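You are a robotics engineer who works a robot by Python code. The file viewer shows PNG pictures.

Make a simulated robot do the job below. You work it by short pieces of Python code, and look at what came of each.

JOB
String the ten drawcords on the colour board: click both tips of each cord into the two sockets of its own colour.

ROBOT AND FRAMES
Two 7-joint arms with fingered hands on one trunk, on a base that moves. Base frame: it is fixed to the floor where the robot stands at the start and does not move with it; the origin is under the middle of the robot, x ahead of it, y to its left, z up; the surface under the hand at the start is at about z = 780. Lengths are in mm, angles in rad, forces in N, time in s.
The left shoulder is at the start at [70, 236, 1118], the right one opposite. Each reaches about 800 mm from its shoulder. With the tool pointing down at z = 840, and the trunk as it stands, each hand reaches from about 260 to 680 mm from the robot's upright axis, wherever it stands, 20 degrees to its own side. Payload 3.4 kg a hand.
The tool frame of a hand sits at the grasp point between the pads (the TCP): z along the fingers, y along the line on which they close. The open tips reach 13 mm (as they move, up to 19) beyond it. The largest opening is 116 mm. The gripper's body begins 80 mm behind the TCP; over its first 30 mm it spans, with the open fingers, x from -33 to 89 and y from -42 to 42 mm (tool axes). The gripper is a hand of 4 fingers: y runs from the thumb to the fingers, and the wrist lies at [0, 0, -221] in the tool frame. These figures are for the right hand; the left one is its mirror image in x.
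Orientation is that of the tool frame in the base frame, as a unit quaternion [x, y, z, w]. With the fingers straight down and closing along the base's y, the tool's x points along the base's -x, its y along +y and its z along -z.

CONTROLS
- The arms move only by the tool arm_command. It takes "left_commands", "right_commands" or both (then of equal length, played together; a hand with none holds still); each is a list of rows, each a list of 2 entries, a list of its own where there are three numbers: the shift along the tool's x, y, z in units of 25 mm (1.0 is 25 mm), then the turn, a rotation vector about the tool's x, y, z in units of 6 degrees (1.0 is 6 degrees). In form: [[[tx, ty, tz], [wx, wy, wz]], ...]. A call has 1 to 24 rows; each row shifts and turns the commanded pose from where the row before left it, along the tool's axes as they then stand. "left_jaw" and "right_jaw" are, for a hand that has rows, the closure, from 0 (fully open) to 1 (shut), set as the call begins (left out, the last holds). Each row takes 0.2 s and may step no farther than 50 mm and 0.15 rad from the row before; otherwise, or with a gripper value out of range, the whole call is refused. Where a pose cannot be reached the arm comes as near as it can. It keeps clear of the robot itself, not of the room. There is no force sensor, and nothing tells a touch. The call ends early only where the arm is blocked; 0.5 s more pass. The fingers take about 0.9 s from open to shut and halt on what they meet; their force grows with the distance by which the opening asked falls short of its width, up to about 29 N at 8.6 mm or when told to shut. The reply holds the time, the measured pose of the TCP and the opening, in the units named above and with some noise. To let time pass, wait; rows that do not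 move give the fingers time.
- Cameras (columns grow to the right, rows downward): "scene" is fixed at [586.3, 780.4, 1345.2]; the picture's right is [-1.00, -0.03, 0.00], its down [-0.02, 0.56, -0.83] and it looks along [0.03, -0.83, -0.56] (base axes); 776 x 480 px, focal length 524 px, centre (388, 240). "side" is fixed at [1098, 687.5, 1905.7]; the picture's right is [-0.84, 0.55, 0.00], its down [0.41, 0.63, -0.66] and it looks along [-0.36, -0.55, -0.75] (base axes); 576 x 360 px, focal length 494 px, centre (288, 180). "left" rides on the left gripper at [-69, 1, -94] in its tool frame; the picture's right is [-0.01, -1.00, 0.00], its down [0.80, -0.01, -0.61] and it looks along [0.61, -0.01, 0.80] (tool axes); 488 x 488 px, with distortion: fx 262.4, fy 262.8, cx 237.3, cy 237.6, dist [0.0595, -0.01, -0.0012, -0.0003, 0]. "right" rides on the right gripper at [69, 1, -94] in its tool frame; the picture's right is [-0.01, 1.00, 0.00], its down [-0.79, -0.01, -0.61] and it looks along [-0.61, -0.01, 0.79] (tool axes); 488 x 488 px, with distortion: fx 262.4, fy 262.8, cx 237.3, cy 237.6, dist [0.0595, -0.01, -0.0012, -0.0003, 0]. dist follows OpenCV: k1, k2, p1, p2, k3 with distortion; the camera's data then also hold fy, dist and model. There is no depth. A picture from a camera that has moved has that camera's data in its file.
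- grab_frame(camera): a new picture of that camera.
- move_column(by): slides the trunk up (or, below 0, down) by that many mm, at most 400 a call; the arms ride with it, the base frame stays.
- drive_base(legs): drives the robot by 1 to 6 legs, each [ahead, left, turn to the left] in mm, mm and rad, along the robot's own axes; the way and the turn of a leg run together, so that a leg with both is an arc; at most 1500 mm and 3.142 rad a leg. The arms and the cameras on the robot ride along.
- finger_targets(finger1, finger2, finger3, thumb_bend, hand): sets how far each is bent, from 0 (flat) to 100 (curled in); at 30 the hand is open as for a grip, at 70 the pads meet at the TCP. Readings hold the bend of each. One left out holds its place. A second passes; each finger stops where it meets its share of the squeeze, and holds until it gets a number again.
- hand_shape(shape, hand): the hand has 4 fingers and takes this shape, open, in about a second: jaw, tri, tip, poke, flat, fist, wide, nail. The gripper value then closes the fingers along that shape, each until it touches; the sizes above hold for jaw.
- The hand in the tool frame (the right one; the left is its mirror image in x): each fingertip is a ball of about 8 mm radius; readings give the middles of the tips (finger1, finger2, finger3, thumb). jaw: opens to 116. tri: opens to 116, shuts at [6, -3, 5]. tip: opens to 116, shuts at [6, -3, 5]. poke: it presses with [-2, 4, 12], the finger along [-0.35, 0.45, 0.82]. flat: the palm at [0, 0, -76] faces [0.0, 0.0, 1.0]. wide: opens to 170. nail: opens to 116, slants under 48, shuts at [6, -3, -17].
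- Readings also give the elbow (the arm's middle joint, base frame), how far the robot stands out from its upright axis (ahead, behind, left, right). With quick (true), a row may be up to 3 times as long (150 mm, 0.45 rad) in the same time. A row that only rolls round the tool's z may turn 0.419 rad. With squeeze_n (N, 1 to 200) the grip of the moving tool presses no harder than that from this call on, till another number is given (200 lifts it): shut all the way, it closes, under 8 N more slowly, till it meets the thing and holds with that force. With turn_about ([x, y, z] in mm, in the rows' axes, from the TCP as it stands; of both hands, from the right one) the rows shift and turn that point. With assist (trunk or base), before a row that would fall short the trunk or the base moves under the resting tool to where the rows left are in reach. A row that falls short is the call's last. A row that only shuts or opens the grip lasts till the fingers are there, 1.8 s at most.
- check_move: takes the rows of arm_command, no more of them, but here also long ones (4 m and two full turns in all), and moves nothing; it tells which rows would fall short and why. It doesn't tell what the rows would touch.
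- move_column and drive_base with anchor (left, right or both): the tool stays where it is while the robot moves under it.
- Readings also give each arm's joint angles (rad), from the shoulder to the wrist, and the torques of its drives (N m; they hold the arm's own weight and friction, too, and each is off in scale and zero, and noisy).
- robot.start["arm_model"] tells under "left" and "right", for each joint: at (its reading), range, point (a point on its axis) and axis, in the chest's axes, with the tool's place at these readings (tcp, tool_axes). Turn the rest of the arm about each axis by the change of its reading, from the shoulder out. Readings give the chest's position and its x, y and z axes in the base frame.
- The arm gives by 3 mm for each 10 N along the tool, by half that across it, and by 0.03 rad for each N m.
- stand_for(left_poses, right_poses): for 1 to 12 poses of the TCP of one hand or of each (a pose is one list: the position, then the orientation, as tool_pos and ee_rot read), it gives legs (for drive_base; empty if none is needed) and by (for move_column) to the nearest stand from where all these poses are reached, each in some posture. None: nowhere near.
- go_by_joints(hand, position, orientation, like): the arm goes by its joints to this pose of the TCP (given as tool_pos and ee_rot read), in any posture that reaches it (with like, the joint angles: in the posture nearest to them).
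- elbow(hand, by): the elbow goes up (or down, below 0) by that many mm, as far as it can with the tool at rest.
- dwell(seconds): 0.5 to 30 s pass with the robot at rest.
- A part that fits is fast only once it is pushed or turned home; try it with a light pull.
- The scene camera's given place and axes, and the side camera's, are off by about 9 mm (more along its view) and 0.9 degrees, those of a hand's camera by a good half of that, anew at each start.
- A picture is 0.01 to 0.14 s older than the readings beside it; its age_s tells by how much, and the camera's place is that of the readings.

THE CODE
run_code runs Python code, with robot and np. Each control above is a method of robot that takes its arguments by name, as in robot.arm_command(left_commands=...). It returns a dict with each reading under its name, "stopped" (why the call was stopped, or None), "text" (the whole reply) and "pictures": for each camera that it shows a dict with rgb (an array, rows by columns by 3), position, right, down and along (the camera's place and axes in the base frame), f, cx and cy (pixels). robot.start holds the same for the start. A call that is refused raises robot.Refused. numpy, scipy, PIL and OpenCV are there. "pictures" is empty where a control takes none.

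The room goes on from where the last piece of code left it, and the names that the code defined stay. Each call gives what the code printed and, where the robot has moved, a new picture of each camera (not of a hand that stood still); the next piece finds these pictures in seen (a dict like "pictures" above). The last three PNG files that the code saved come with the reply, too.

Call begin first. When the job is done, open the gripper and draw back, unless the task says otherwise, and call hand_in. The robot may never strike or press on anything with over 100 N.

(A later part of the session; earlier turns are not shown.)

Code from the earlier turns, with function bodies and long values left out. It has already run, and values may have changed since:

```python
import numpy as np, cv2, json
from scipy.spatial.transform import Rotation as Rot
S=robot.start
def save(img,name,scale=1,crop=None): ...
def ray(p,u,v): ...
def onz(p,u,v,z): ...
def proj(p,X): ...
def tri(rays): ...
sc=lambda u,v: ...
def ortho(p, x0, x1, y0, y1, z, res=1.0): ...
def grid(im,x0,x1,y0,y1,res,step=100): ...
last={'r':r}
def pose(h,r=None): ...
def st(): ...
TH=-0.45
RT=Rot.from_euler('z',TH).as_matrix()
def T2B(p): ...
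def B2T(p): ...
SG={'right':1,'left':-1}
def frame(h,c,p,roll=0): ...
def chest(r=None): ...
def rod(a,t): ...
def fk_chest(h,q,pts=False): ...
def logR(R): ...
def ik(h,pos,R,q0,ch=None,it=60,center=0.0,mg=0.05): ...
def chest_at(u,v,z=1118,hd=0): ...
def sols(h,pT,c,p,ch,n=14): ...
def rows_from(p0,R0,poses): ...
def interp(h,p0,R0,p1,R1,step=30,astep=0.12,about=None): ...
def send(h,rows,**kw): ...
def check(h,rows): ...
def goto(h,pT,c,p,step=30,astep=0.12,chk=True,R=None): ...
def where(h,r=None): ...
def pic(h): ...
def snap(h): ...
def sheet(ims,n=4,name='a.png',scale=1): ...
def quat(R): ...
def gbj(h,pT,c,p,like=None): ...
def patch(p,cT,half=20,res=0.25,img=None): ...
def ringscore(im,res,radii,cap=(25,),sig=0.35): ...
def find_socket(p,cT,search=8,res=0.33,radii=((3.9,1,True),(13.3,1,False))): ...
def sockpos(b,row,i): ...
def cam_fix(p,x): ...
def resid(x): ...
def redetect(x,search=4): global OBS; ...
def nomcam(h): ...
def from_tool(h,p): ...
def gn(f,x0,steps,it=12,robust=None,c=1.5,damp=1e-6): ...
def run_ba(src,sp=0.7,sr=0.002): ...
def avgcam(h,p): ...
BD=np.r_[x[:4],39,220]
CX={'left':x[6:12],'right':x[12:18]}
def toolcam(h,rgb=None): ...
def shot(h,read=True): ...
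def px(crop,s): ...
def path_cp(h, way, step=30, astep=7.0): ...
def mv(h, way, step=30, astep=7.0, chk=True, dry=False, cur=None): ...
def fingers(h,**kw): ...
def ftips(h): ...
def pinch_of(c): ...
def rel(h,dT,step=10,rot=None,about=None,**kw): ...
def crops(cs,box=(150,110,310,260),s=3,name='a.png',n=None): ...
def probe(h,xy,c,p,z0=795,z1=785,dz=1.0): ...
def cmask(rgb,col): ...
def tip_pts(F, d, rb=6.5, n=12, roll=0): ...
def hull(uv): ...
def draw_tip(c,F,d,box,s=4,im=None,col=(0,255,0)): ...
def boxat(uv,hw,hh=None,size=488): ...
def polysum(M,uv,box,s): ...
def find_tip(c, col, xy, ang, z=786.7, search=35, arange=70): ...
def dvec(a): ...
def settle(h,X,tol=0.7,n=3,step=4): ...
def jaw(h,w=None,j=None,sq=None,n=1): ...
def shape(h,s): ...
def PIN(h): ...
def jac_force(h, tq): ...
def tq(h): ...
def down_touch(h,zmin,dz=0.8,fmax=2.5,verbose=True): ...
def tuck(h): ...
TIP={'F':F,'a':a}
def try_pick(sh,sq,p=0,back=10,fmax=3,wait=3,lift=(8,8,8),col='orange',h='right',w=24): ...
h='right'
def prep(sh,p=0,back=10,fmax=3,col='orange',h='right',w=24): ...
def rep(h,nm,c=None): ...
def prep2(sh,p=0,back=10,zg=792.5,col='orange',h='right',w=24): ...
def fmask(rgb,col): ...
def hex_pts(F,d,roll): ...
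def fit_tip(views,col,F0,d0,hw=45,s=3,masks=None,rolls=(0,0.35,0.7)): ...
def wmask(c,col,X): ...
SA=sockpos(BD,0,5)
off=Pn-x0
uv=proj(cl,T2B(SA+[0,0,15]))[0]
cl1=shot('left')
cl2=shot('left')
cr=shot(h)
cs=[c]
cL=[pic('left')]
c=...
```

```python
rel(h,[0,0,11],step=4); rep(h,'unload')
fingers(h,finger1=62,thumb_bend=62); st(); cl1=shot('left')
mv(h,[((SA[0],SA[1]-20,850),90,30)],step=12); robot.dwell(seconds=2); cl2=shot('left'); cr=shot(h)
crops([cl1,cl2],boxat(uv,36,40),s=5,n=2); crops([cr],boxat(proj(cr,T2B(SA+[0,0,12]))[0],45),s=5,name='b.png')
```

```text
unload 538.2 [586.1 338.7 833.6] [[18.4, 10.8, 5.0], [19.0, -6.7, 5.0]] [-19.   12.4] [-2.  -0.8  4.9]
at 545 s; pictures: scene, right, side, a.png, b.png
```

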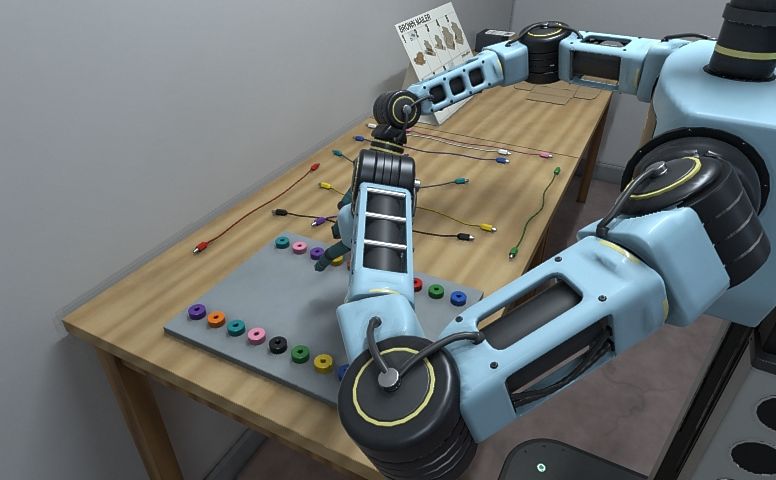

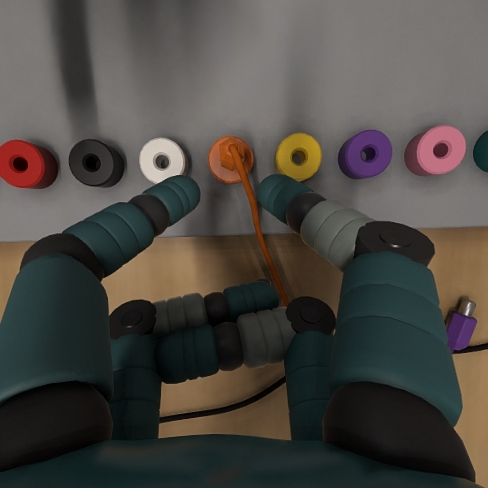

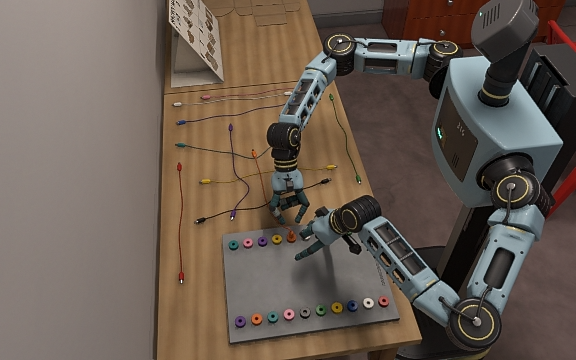

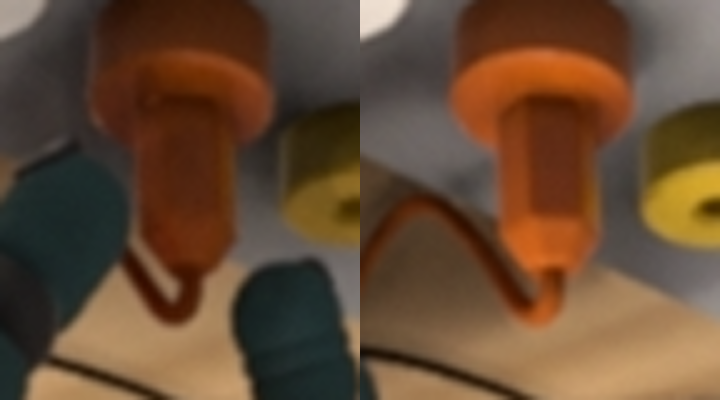

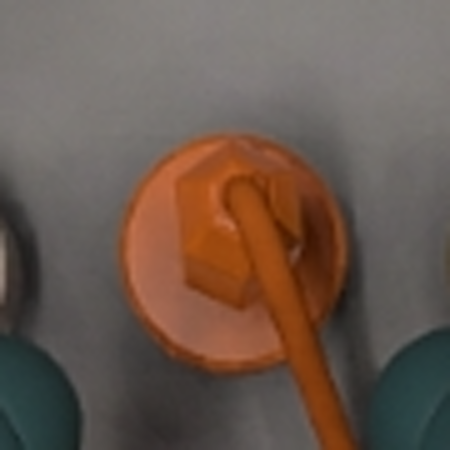

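```python
mv(h,[((SA[0],SA[1]-20,822),90,35),((SA[0],SA[1],820),90,35)],step=8)
c=settle(h,[SA[0],SA[1],819.5]); 
fingers(h,finger1=66,thumb_bend=66); fingers(h,finger1=70,thumb_bend=70); st(); TIP['t0']=tq(h); cs=[rep(h,'closed')]
for k in range(5):
    rel(h,[0,0,0.8]); st(); c=rep(h,'pull'); f=jac_force(h,tq(h)-TIP['t0'])
    if f[2]<-3.5: break
cs.append(c); cl1=shot('left')
fingers(h,finger1=62,thumb_bend=62); rel(h,[0,-25,20]); cl2=shot('left')
crops([cl1,cl2],boxat(uv,36,40),s=4,n=2); crops(cs,(170,120,290,240),s=3,name='b.png')
```

```text
closed 552.5 [585.9 338.4 819.9] [[19.3, 14.0, 7.0], [18.1, -8.0, 4.7]] [-19.   12.4] [0. 0. 0.]
   pull 553.2 [585.9 338.5 820.1] [[19.3, 14.0, 7.0], [18.1, -8.0, 4.7]] [-19.   12.4] [ 0.4 -0.3 -1.7]
   pull 554.1 [586.4 338.3 820.3] [[19.3, 14.0, 7.0], [18.1, -8.0, 4.7]] [-19.   12.4] [ 0.1  0.4 -3.3]
   pull 554.9 [586.4 338.3 820.3] [[19.3, 14.0, 7.0], [18.1, -8.0, 4.7]] [-19.   12.4] [ 0.1  0.5 -3.1]
   pull 555.8 [585.9 338.5 820.5] [[19.3, 14.0, 7.0], [18.1, -8.0, 4.7]] [-19.   12.4] [ 0.5 -0.1 -5.3]
at 559 s; pictures: scene, right, side, a.png, b.png
```

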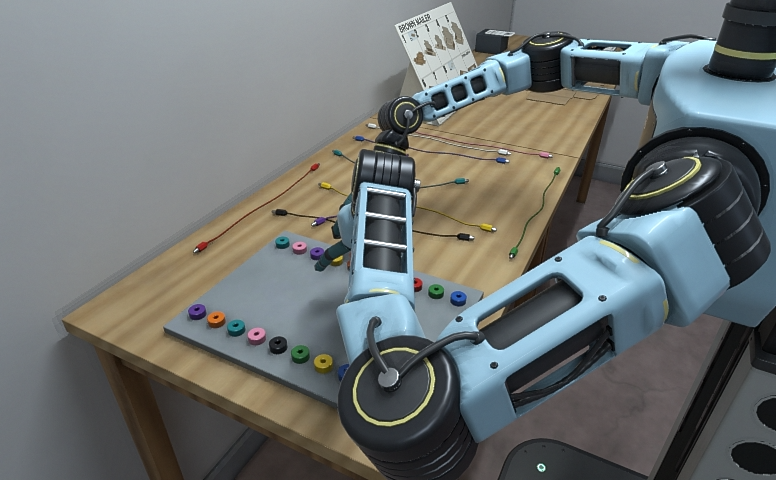

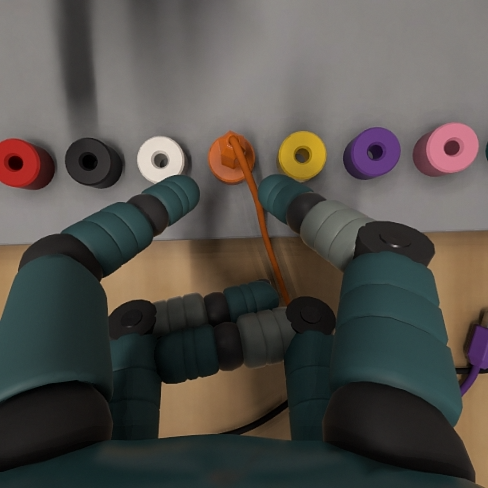

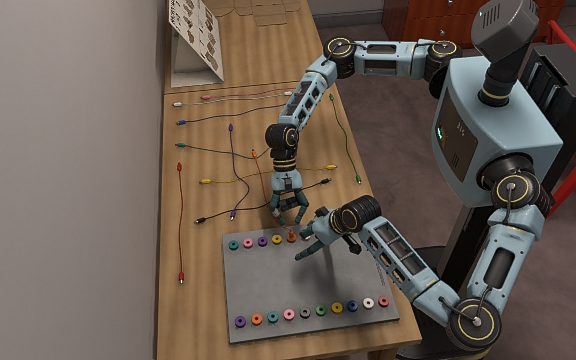

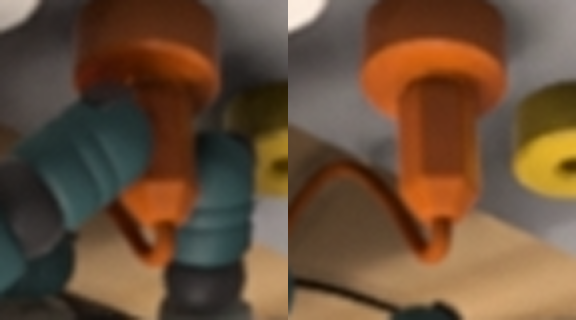

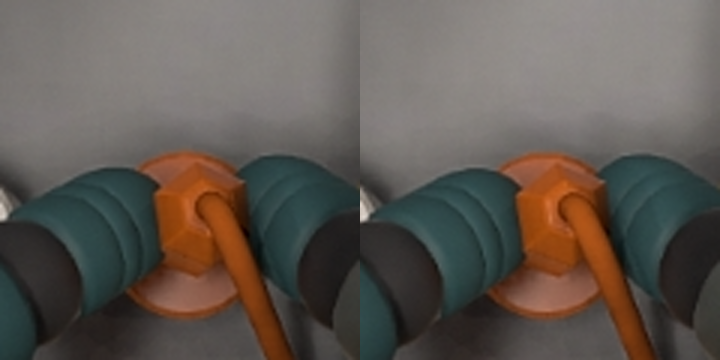

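```python
FX={}
for nm in ('scene','side'):
    p0=S['pictures'][nm]; x=np.zeros(6)
    ends={'scene':[sc(955,589),sc(427,421),sc(776,876),sc(171,628)],'side':[sd2 for sd2 in [(140+886/4,70+634/4),(140+374/4,70+697/4),(140+975/4,70+923/4),(140+401/4,70+1003/4)]]}[nm]
    Xs=[sockpos(BD,0,0),sockpos(BD,0,9),sockpos(BD,1,0),sockpos(BD,1,9)]; uvs=[np.array(e)-0.4 for e in ends]
    for it in range(2):
        f=lambda x:np.r_[(proj(cam_fix(p0,x),np.array(Xs)@RT.T)-np.array(uvs)).ravel()/0.3,x/np.array([9,9,20,.016,.016,.016])]
        x,e,_=gn(f,x,[1,1,1,.002,.002,.002],it=5,robust=2*len(Xs),c=2)
        if it==0:
            Xs=[sockpos(BD,r_,i) for r_ in (0,1) for i in range(10)]; uvs=[find_socket(cam_fix(p0,x),X,4,res=0.5)[2] for X in Xs]
    FX[nm]=x; print(nm,x,np.median(np.abs(e[:40]))*0.3)
def fixed(nm): return cam_fix(robot.grab_frame(camera=nm)['pictures'][nm],FX[nm])
L0=cam_fix(S['pictures']['left'],CX['left']);S0=cam_fix(S['pictures']['side'],FX['side']);C0=cam_fix(S['pictures']['scene'],FX['scene'])
X,e=tri([ray(L0,224,167),ray(S0,418.5,269)]);print('estop',X,e)
for uv_ in [(200,175),(318,180),(260,131)]: print('base edge',onz(L0,*uv_,X[2]-20))
for nm,uv_ in [('front edge',(130,82)),('front edge',(390,210))]: print(nm,B2T(onz(L0,*uv_,780.7)))
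for nm,uv_ in [('FL corner',(421,341)),('back edge',(159,300)),('back edge',(164,95)),('seam',(330,78))]: print(nm,B2T(onz(S0,*uv_,780.7)))
for nm,uv_ in [('leg FR foot',(504,370)),('leg FR foot',(516,374)),('wall foot',(235,468))]: print(nm,B2T(onz(C0,*uv_,0)))
for nm,uv_ in [('leg BL top',(100,352)),('leg BL top',(143,380))]: print(nm,B2T(onz(C0,*uv_,750)))
for uv_ in [(370,351),(396,349)]: print('leg FL top',B2T(onz(S0,*uv_,730)))
def overview(name='a.png',nm='side',b=(300,980,-400,680),z=786):
    p=fixed(nm); us=np.arange(b[1],b[0],-1.0); vs=np.arange(b[3],b[2],-1.0); U,Vv=np.meshgrid(us,vs,indexing='ij')
    uv=proj(p,np.stack([U.ravel(),Vv.ravel(),np.full(U.size,z)],1)@RT.T).reshape(U.shape+(2,)).astype(np.float32)
    im=cv2.remap(p['rgb'],uv[...,0],uv[...,1],cv2.INTER_CUBIC)
    for x in range(400,b[1],100):
        cv2.putText(im,str(x),(2,b[1]-x+4),0,0.45,(0,255,255),1)
        for y in range(-400,b[3],100): cv2.circle(im,(b[3]-y,b[1]-x),2,(0,255,255),-1)
    for y in range(-300,b[3],100): cv2.putText(im,str(y),(b[3]-y-14,14),0,0.45,(0,255,255),1)
    save(im,name)
mv('right',[((560,250,900),90,30),((450,50,1000),0,0)]); mv('left',[((480,560,950),90,-10),((400,640,1000),0,0)])
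overview()
```

```text
scene [ -4.122   2.824 -12.286   0.003  -0.004  -0.012] 0.05759332011831475
side [ 1.007  1.958  0.03   0.006 -0.003  0.004] 0.05160483720132447
estop [138.834 123.859 251.868] [0.3549627578494664, 0.3549627578494996]
base edge [ 99.441 212.037 231.868]
base edge [  85.824 -216.022  231.868]
base edge [253.041   5.648 231.868]
front edge [321.93  375.107 780.7  ]
front edge [329.755  -9.858 780.7  ]
FL corner [321.511 657.618 780.7  ]
back edge [937.216 469.088 780.7  ]
back edge [ 953.232 -344.939  780.7  ]
seam [ 347.213 -362.021  780.7  ]
leg FR foot [ 413.314 -310.754    0.   ]
leg FR foot [ 372.282 -312.961    0.   ]
wall foot [965.011 401.147   0.   ]
leg BL top [851.014 666.312 750.   ]
leg BL top [747.192 673.53  750.   ]
leg FL top [435.002 645.843 730.   ]
leg FL top [371.233 649.271 730.   ]
at 569 s; pictures: scene, right, left, side, a.png
```

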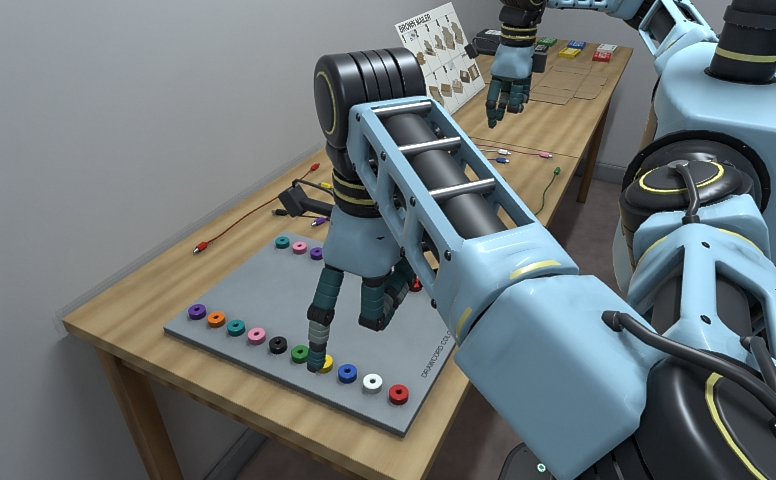

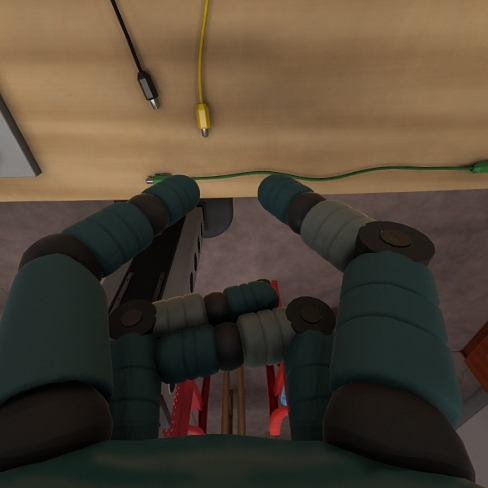

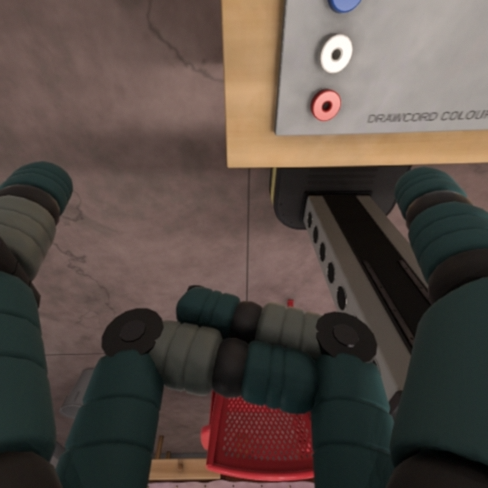

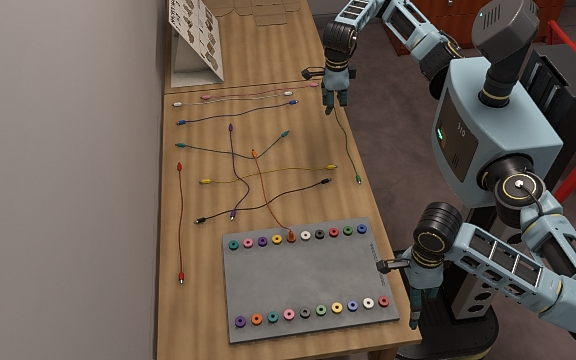

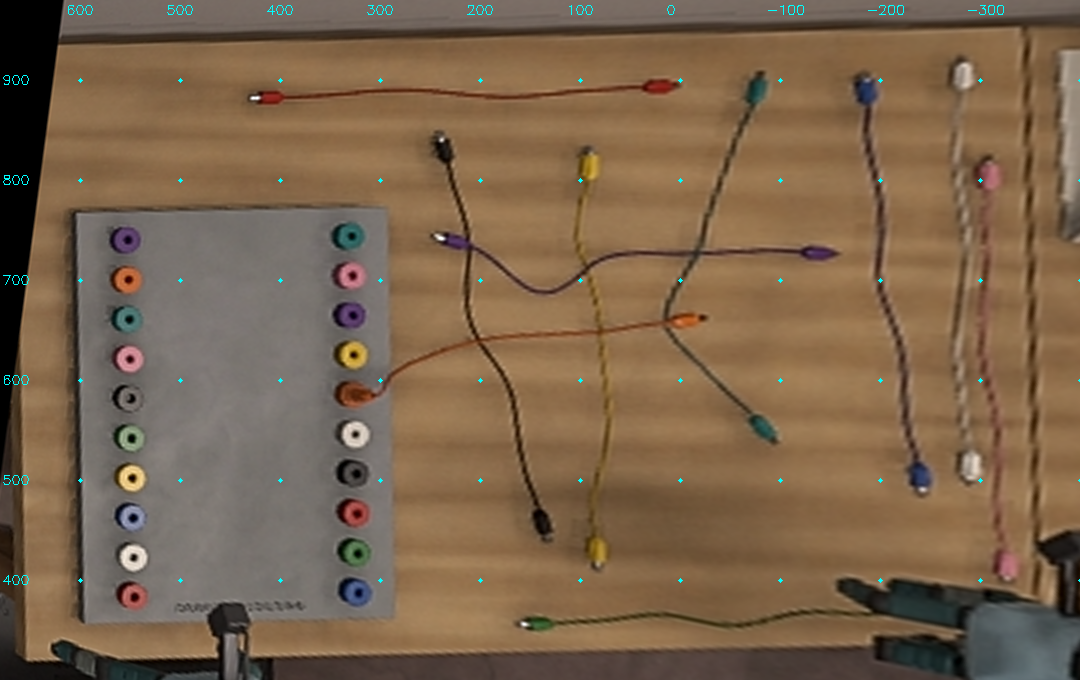

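```python
def cwrap(h,c): return (c-128)%360+128 if h=='right' else (c+128)%360-128
def mv(h,way,step=30,astep=7.0,chk=True,dry=False):
    p0,R0=pose(h); x,c,p=where(h); W=[(x,cwrap(h,c),p)]+[(w[0],cwrap(h,w[1]),w[2]) for w in way]
    ps=path_cp(h,W,step,astep)
    if chk or dry:
        k=int(np.ceil(len(ps)/23)); sub=ps[k-1::k]
        if len(ps)%k: sub=sub+[ps[-1]]
        t=check(h,rows_from(p0,R0,sub))
        if not t.startswith('every row is in reach'):
            msg='CHECK: '+t.split('\n'+h+' fingertips')[0][:700]
            if dry: print(msg); return False
            raise RuntimeError(msg)
        if dry: return True
    if not send(h,rows_from(p0,R0,ps)): raise RuntimeError('move stopped')
    return True
def base_at():
    x,y,hd=last['r']['robot x, y, heading']; return B2T([x,y,0])[:2],hd-TH
def base_to(u,v,anchor=None):
    assert u<=260 and (u<60 or -45<=v<=330)
    b,hd=base_at(); d=Rot.from_euler('z',-hd).apply([u-b[0],v-b[1],0])
    if np.hypot(*d[:2])<12: return
    kw={'anchor':anchor} if anchor else {}
    r=robot.drive_base(legs=[[float(d[0]),float(d[1]),0.0]],**kw); last['r']=r
    if r['stopped']: raise RuntimeError('drive: '+str(r['stopped']))
    st()
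def wrist(h,pT,c,p):
    R=frame(h,c,p); return np.array(pT)+B2T(R@(np.array([0,0,-221.])-PIN(h)))
def reachd(h,pT,c,p,b=None):
    b=base_at()[0] if b is None else b
    return np.linalg.norm(wrist(h,pT,c,p)-np.array([b[0]+70,b[1]-SG[h]*236,last['r']['chest position'][2]]))
def park(h,z=1020):
    b,_=base_at(); x,c,p=where(h); way=[]
    if x[2]<900: way.append(((x[0],x[1],900),c,p))
    mv(h,way+[((b[0]+340,b[1]-SG[h]*330,z),0,0)])
def open_jaw(h,w=24):
    if last['r'][h+'_shape']!='jaw':
        if last['r'][h+'_shape']=='fingers': fingers(h,finger3=45); fingers(h,finger2=45)
        shape(h,'jaw')
    jaw(h,w,sq=200); st()
PZ={'right':4.5,'left':4.5}
def look(h,col,xy,ang,search=25):
    F=np.r_[xy,0]+10*dvec(ang); x,c,p=where(h); way=[]
    if x[2]<880 and np.hypot(*(x-F)[:2])>40: way.append(((x[0],x[1],900),c,p))
    if np.hypot(*(x-F)[:2])>40: way.append(((F[0],F[1],900),ang+180,0))
    mv(h,way+[((F[0]+12*dvec(ang)[0],F[1]+12*dvec(ang)[1],845),ang+180,0)])
    c=shot(h); F,a,s,im=find_tip(c,col,xy,ang,search=search); TIP.update(F=F,a=a,col=col,h=h,im=im); print('found',F.round(1),round(a),round(s,2))
    return s
def grab(h,back=13,p=-45,zg=793,lift=45):
    F,a=TIP['F'],TIP['a'];G=F-back*dvec(a)
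    mv(h,[((G[0],G[1],825),a+180,p),((G[0],G[1],802),a+180,p)],step=12)
    c=settle(h,[G[0],G[1],zg+4]); TIP['t0']=tq(h); c0=settle(h,[G[0],G[1],zg],tol=0.6,n=2); rep(h,'at',c0)
    jaw(h,j=1,sq=200); st();st();st(); c1=rep(h,'shut')
    rel(h,[0,0,4]); rel(h,[0,0,lift],step=6); c2=rep(h,'lift',shot(h))
    ims=[cv2.resize(np.ascontiguousarray(c['rgb'][110:230,175:295]),None,fx=3,fy=3,interpolation=cv2.INTER_CUBIC) for c in (c0,c1,c2)]
    sheet([TIP['im']]+ims,4); return c2
def tuck_held(h):
    fingers(h,finger3=50); fingers(h,finger2=100);fingers(h,finger2=100); fingers(h,finger3=100);fingers(h,finger3=100)
park('right'); park('left'); open_jaw('left')
base_to(200,130)
print(base_at(),reachd('left',(661,-8,790),97,-45))
look('left','orange',(661,-8),277)
save(TIP['im'],'a.png')
```

```text
(array([198.962, 132.758]), 0.007000000000000006) 465.9650870263197
Traceback (most recent call last):
  File "code55", line 62, in <module>
    look('left','orange',(661,-8),277)
    ~~~~^^^^^^^^^^^^^^^^^^^^^^^^^^^^^^
  File "code55", line 46, in look
    mv(h,way+[((F[0]+12*dvec(ang)[0],F[1]+12*dvec(ang)[1],845),ang+180,0)])
    ~~^^^^^^^^^^^^^^^^^^^^^^^^^^^^^^^^^^^^^^^^^^^^^^^^^^^^^^^^^^^^^^^^^^^^^
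  File "code55", line 13, in mv
    raise RuntimeError(msg)
RuntimeError: CHECK: left hand would fall short: row 17, 18, 19 (row 17: joint 2 at its end (1 is at the shoulder); short by 5.0 mm and 0.017 rad; no clear posture reaches the last pose from here; it does with the base 100.0 mm ahead and 0.0 to the left; it does with the tool turned by [-0.227, -0.122, 0.0] rad about the base axes; with assist the robot looks for a place from which the rows are in reach)
at 581 s; pictures: scene, right, left, side
```

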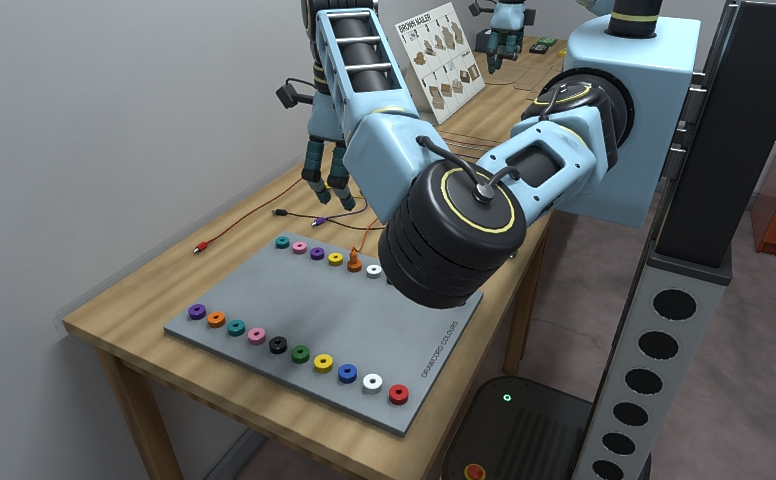

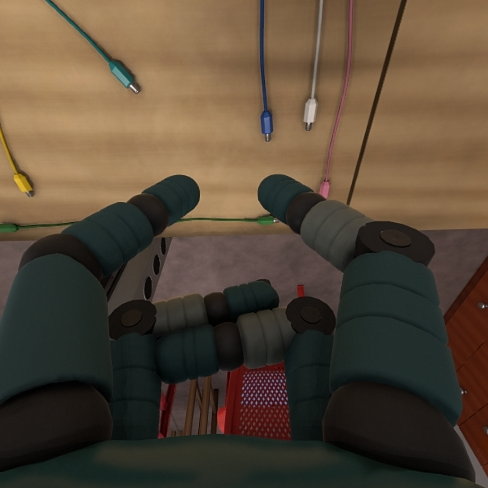

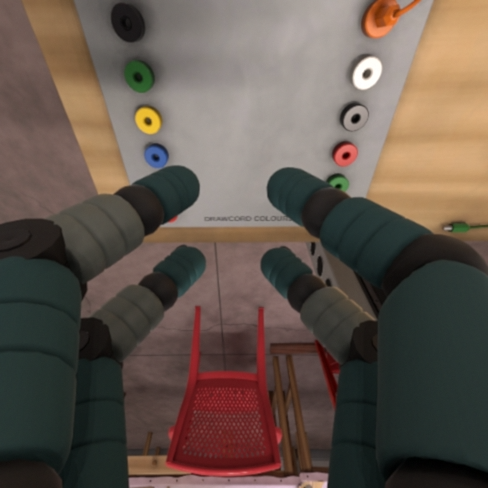

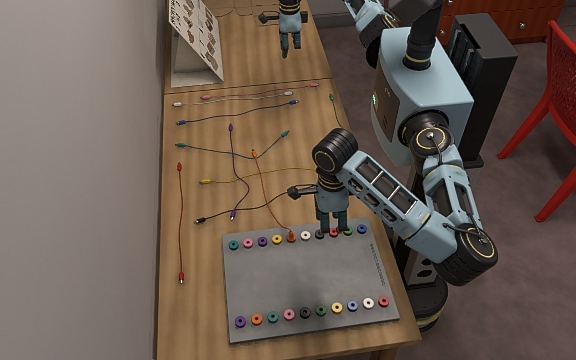

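```python
base_to(210,50)
if look('left','orange',(661,-8),277)>0.8: c=grab('left')
```

```text
found [661.6 -13.7 786.7] 278 0.76
at 588 s; pictures: scene, right, left, side
```

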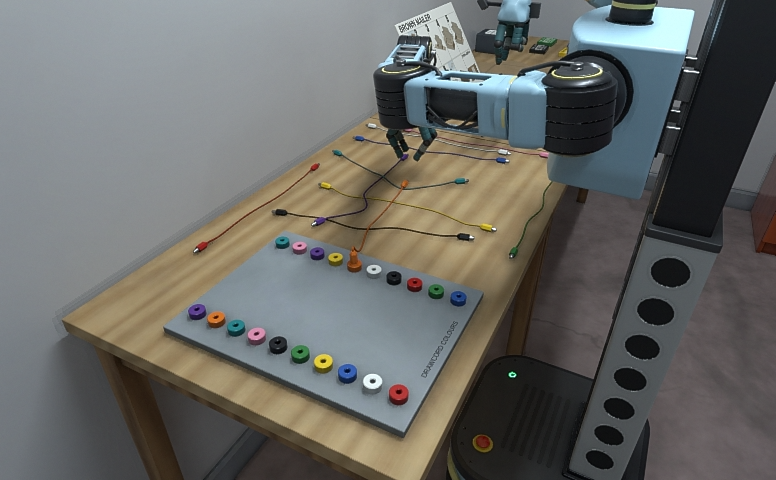

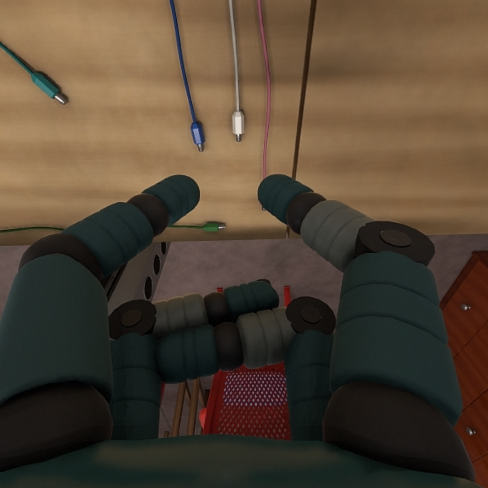

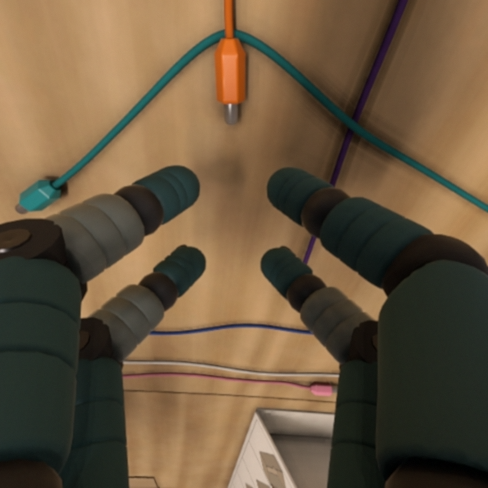

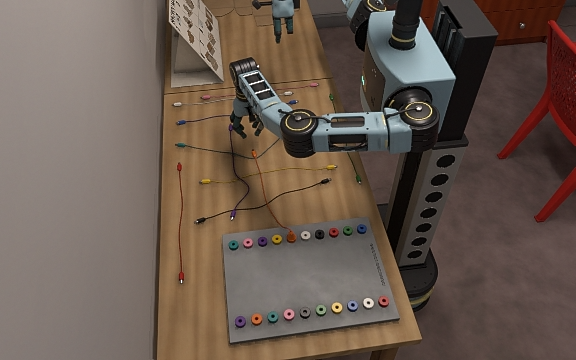

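```python
_cm_hsv=cmask
def cmask(rgb,col):
    if col in('orange','yellow'):
        f=cv2.GaussianBlur(rgb,(0,0),0.6).astype(np.float32)+1; n=f/f.sum(2,keepdims=True); r_,g_,b_=n[...,0],n[...,1],n[...,2]
        m=((r_-g_>0.19)&(g_-b_>0.08)) if col=='orange' else ((g_-b_>0.165)&(r_-g_<0.16)&(r_-g_>0.0))
        return m.astype(np.float32)
    return _cm_hsv(rgb,col)
print(find_tip(shot('left'),'orange',(661,-8),277)[:3])
park('left'); open_jaw('right')
if look('right','teal',(553,-85),222)>0.8: c=grab('right')
else: save(TIP['im'],'a.png')
```

```text
(array([661.355, -13.638, 786.7  ]), np.float64(277.5566775246381), 0.9705682441437997)
found [545.2 -87.8 786.7] 219 0.77
at 603 s; pictures: scene, right, left, side, a.png
```

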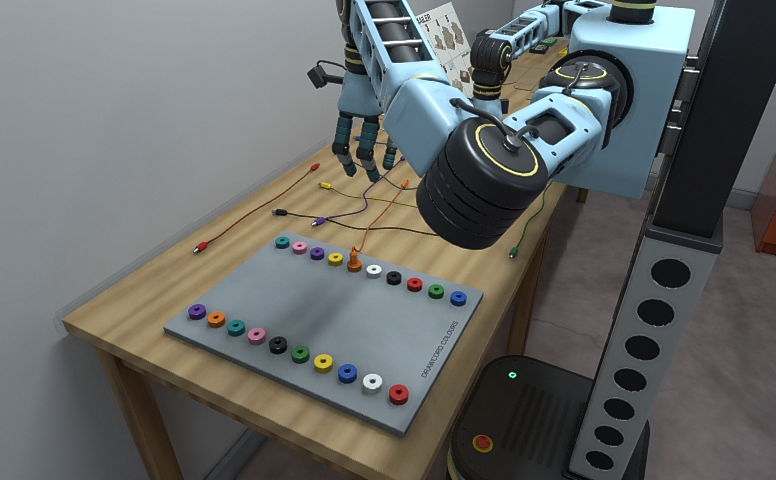

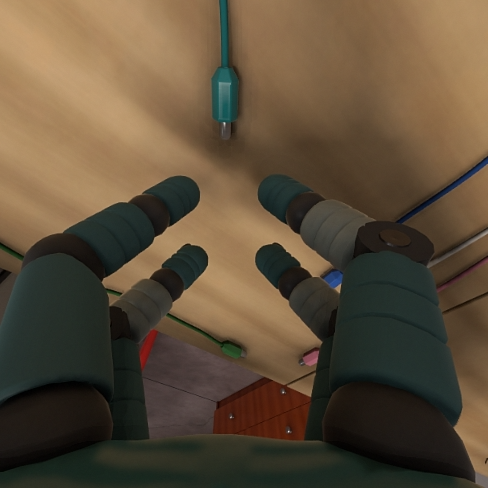

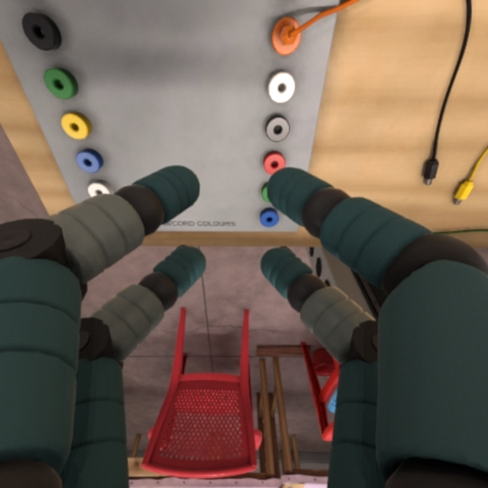

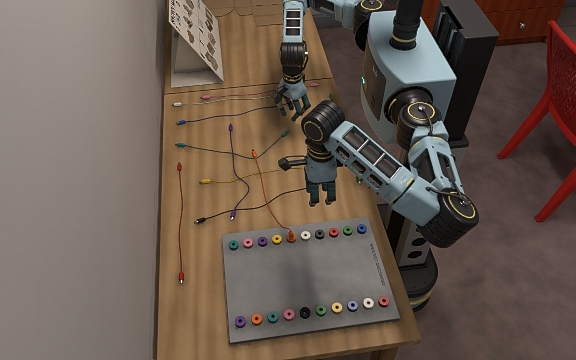

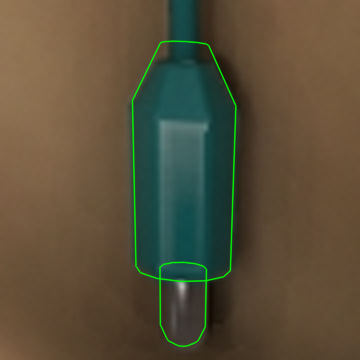

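```python
c=grab('right')
```

```text
at 609.8 [554.8 -81.4 793.1] [[18.8, 19.3, 4.8], [16.8, -20.5, 4.9]] [ 19.7 -20.5] [0.1 0.1 0.3]
   shut 612.9 [554.4 -80.5 797.1] [[19.3, 4.7, 3.3], [17.2, -2.6, 2.2]] [ 4.9 -5.3] [-1.3 -0.7 11.7]
   lift 616.3 [553.2 -80.9 842. ] [[19.3, 4.7, 3.3], [17.7, -2.3, 1.7]] [ 4.9 -5.3] [-0.  -0.1  0. ]
at 616 s; pictures: scene, right, side, a.png
```

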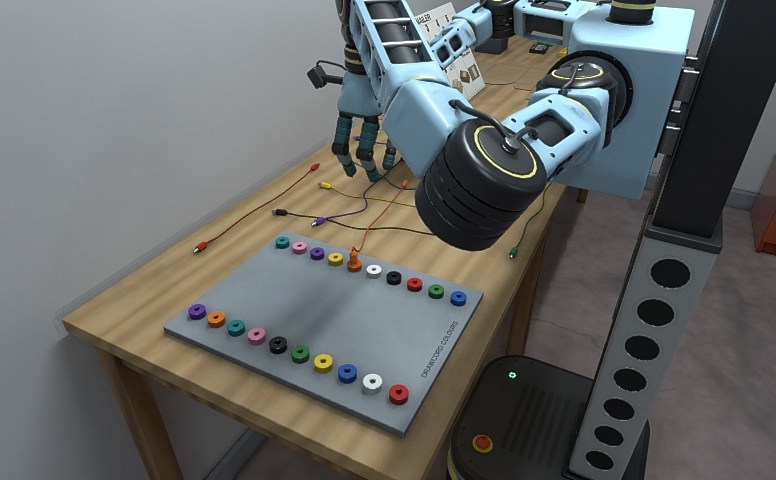

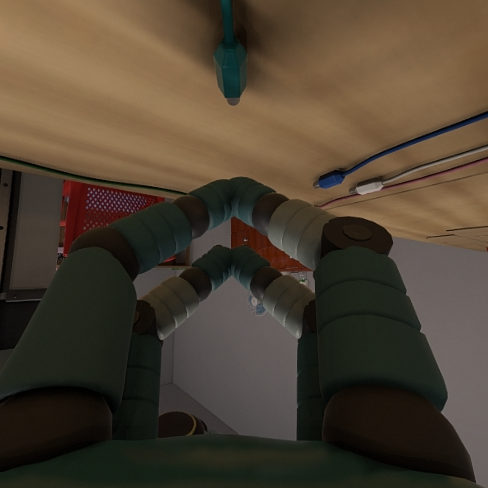

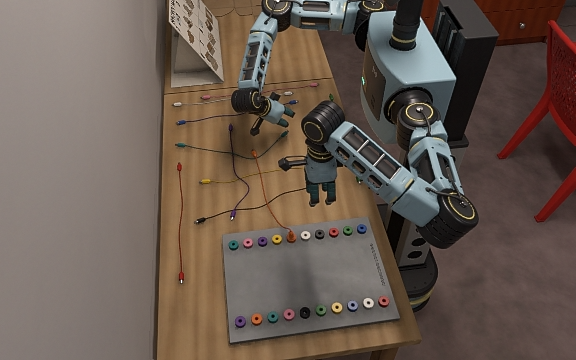

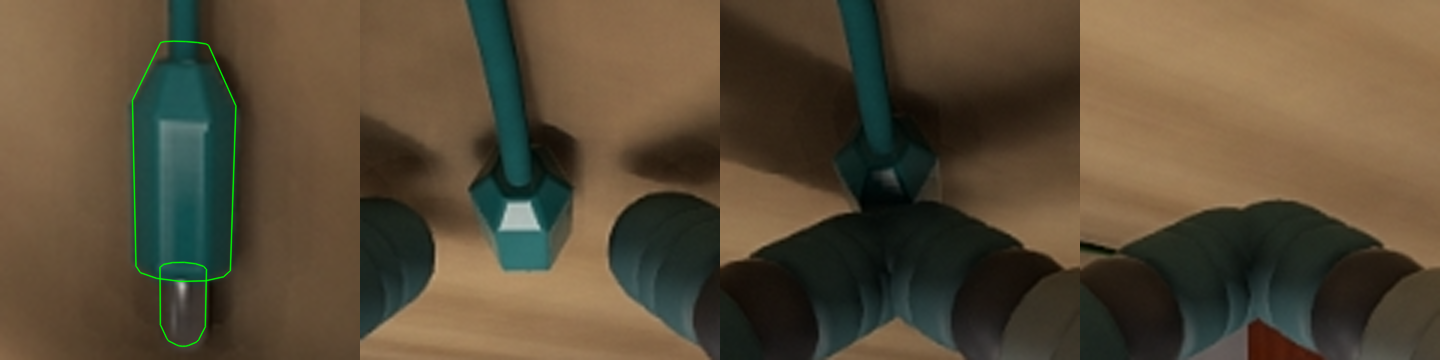

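```python
h='right'
def low_hover(h,G,z0,fth=1.6,backoff=0.0,zmin=786):
    c=settle(h,[G[0],G[1],z0]); rel(h,[0,0,-1.2]); st(); TIP['t0']=tq(h)
    c=down_touch(h,zmin,dz=0.7,fmax=fth,verbose=False); rep(h,'touch',c)
    rel(h,[0,0,backoff]); st(); return rep(h,'hover',shot(h))
open_jaw(h); look(h,'teal',(553,-81),219)
F,a=TIP['F'],TIP['a'];G=F-11*dvec(a)
mv(h,[((G[0],G[1],825),a+180,-45),((G[0],G[1],802),a+180,-45)],step=12)
cs=[low_hover(h,G,796,backoff=2.2)]
jaw(h,j=1,sq=6)
for k in range(4): st(); c=rep(h,'shut')
cs.append(c)
rel(h,[0,0,3]); cs.append(rep(h,'lift')); rel(h,[0,0,20],step=8); cs.append(rep(h,'lift'))
crops(cs,(185,135,275,245),s=3,n=4)
```

```text
found [546.5 -87.5 786.7] 219 0.84
   touch 633.1 [555.4 -81.  790. ] [[19.2, 20.3, 4.0], [18.2, -19.7, 5.0]] [ 20.5 -20.1] [-0.1 -0.5  1.7]
   hover 634.7 [555.1 -80.3 792.8] [[18.7, 20.6, 4.0], [18.2, -19.7, 5.0]] [ 20.5 -20.1] [0.2 0.  0.2]
   shut 637.2 [554.8 -80.5 792.8] [[18.7, 12.1, 3.3], [17.1, -8.5, 4.9]] [ 5.9 -6.6] [-0.2  1.4  3.7]
   shut 637.8 [554.7 -80.4 792.4] [[18.7, 12.1, 3.3], [17.1, -8.5, 4.9]] [ 5.9 -6.6] [-0.1  1.4  3.8]
   shut 638.3 [554.7 -80.5 792.5] [[18.7, 12.1, 3.3], [17.1, -8.5, 4.9]] [ 5.9 -6.6] [-0.3  1.3  3.5]
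   shut 638.8 [554.7 -80.5 792.5] [[18.7, 12.1, 3.3], [17.1, -8.5, 4.9]] [ 5.9 -6.6] [-0.1  1.3  3.7]
   lift 639.5 [553.9 -81.5 796.2] [[18.9, 8.6, 4.3], [17.8, -6.0, 3.0]] [ 5.9 -6.6] [ 0.  -0.3  3.9]
   lift 640.6 [555.  -81.7 814.7] [[18.9, 7.1, 3.3], [17.9, -4.1, 2.3]] [ 5.9 -6.6] [-0.3 -0.1 -0.9]
at 641 s; pictures: scene, right, side, a.png
```

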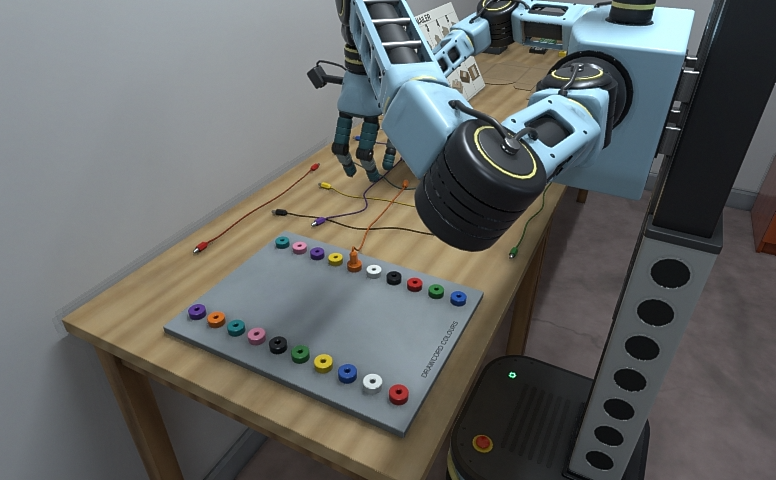

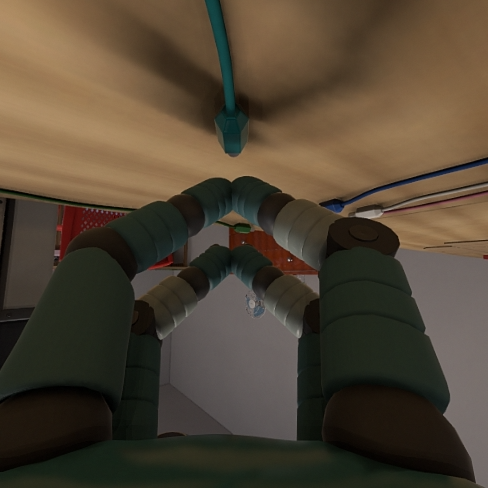

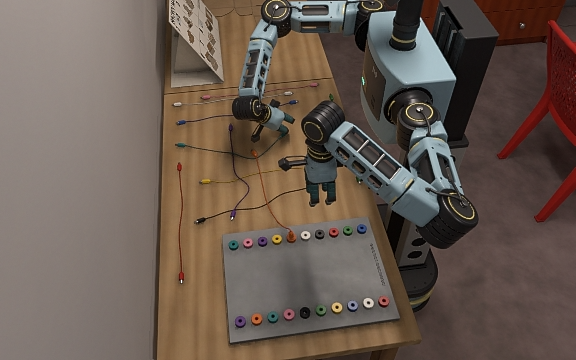

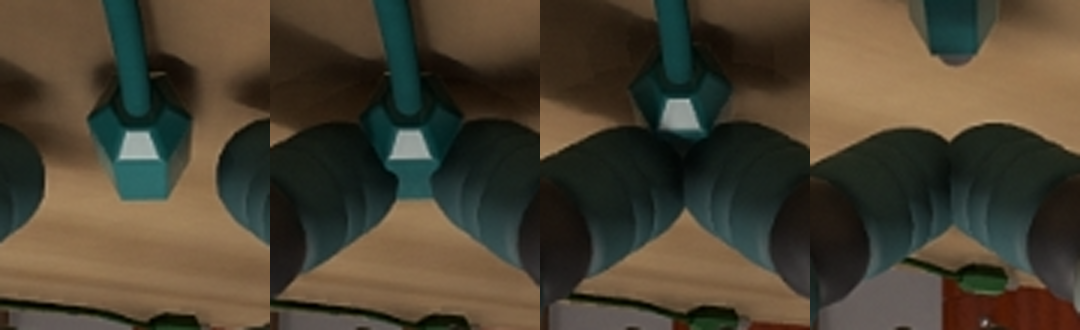

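```python
def open_nail(h,w=26):
    if last['r'][h+'_shape']!='nail':
        if last['r'][h+'_shape']=='fingers' and last['r'][h+'_bend'][1]>80: fingers(h,finger3=45); fingers(h,finger2=45)
        shape(h,'nail')
    jaw(h,w,sq=200); st(); PZ[h]=-17.5
def grab(h,back=17,p=-45,zg=794.5,lift=45,sq=200):
    F,a=TIP['F'],TIP['a'];G=F-back*dvec(a)
    mv(h,[((G[0],G[1],828),a+180,p),((G[0],G[1],805),a+180,p)],step=12)
    c=settle(h,[G[0],G[1],zg+4]); TIP['t0']=tq(h); c0=settle(h,[G[0],G[1],zg],tol=0.6,n=2); rep(h,'at',c0)
    jaw(h,j=1,sq=sq); st();st();st(); c1=rep(h,'shut')
    rel(h,[0,0,4]); rel(h,[0,0,lift],step=6); c2=rep(h,'lift',shot(h))
    ims=[cv2.resize(np.ascontiguousarray(c['rgb'][130:250,175:295]),None,fx=3,fy=3,interpolation=cv2.INTER_CUBIC) for c in (c0,c1,c2)]
    sheet([TIP['im']]+ims,4); return c2
rel(h,[0,0,35]); open_nail(h); look(h,'teal',(553,-81),219)
c=grab(h)
```

```text
found [547.  -89.6 786.7] 219 0.86
   at 653.9 [560.5 -78.9 794.4] [[18.8, 20.8, -17.2], [18.8, -21.4, -17.6]] [ 21.5 -21.3] [-0.  -0.   0.1]
   shut 657.1 [560.7 -78.9 795.4] [[19.2, 10.6, -17.7], [19.0, -9.1, -16.7]] [ 4.9 -6.4] [-0.1  0.6  1. ]
   lift 660.6 [559.6 -78.7 843.8] [[19.5, 9.3, -16.8], [18.4, -8.7, -15.9]] [ 4.9 -6.4] [ 0.2 -0.4  0.1]
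at 661 s; pictures: scene, right, side, a.png
```

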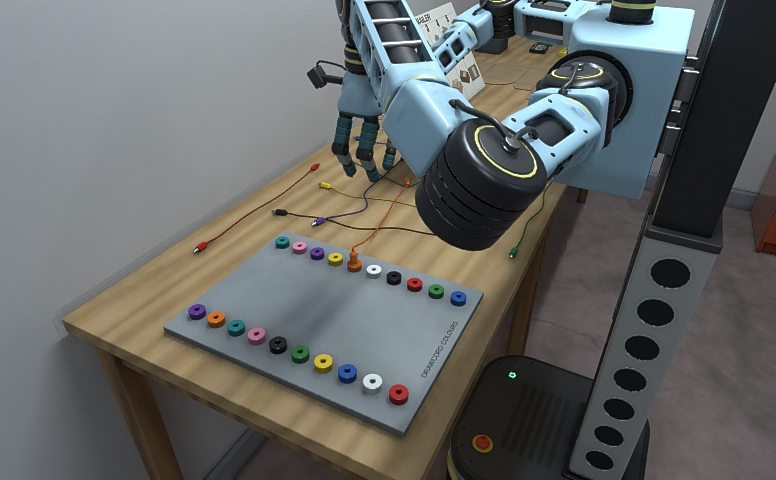

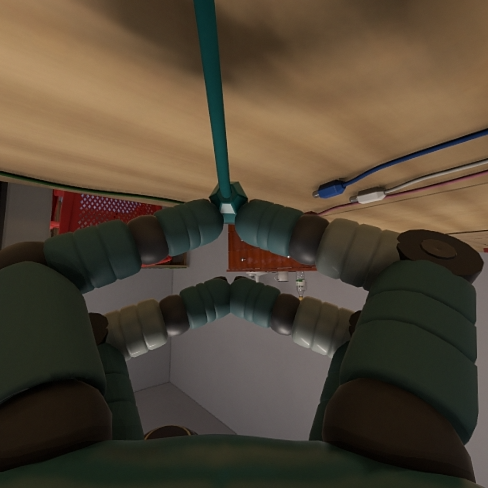

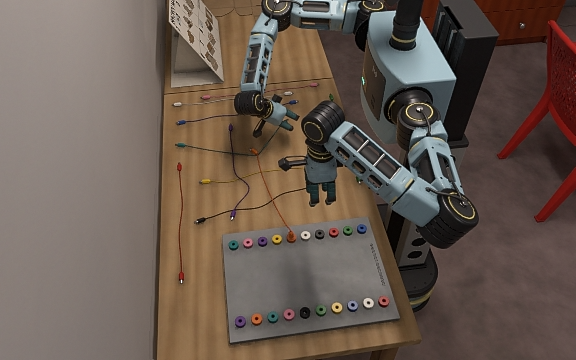

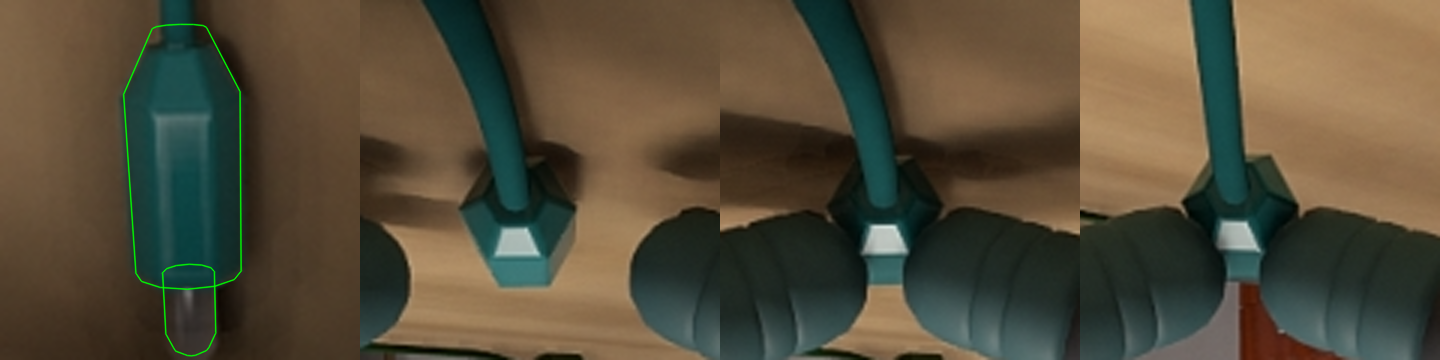

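```python
x,c_,p_=where(h)
mv(h,[((585,-58,855),c_,-45)],step=12)
tuck_held(h); c1=rep(h,'tucked')
mv(h,[((600,-40,880),c_,45)],step=12); c2=shot(h)
crops([c1,c2],(175,130,295,250),s=3); crops([c2],(60,0,400,200),s=3,name='b.png')
```

```text
tucked 666.8 [584.6 -57.6 856.5] [[19.5, 9.3, -16.8], [18.4, -8.7, -15.9]] [-19.   11.5] [-0.7 -0.4 -0.9]
Traceback (most recent call last):
  File "code61", line 5, in <module>
    mv(h,[((600,-40,880),c_,45)],step=12); c2=shot(h)
    ~~^^^^^^^^^^^^^^^^^^^^^^^^^^^^^^^^^^^
  File "code55", line 13, in mv
    raise RuntimeError(msg)
RuntimeError: CHECK: right hand would fall short: row 13 (row 13: joint 4 at its end (1 is at the shoulder); short by 4.0 mm and 0.122 rad; the last pose is in reach with the trunk moved by 50.0 mm; with assist the robot looks for a place from which the rows are in reach)
at 667 s; pictures: scene, right, side
```

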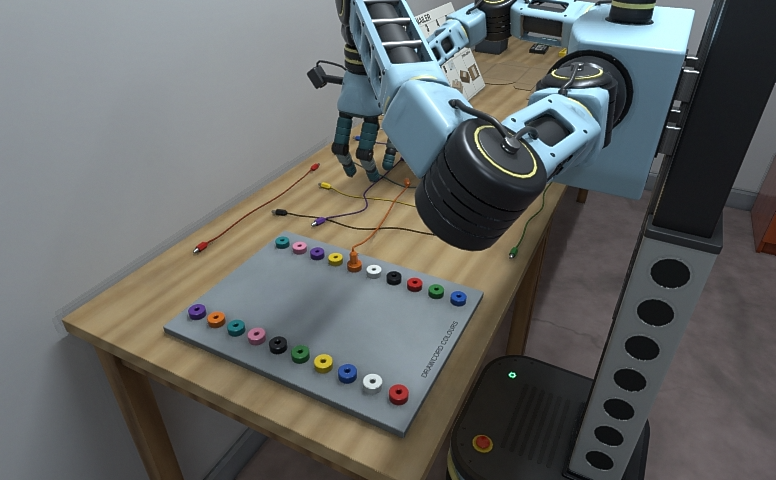

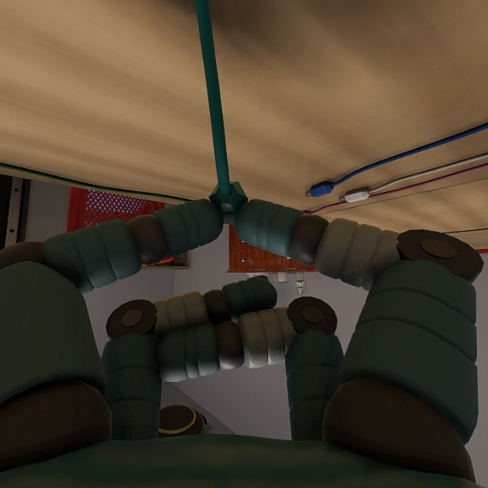

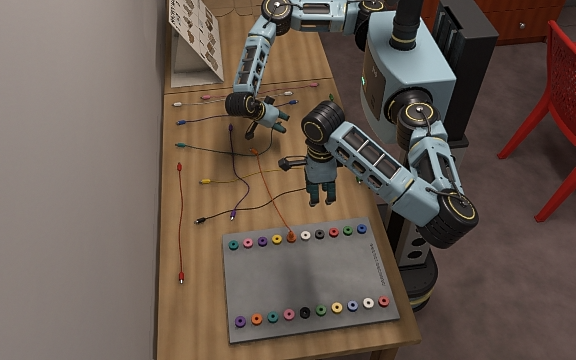

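```python
mv(h,[((670,-60,900),c_,35)],step=12); c2=shot(h)
crops([c2],(60,0,420,260),s=2.5)
```

```text
at 670 s; pictures: scene, right, side, a.png
```

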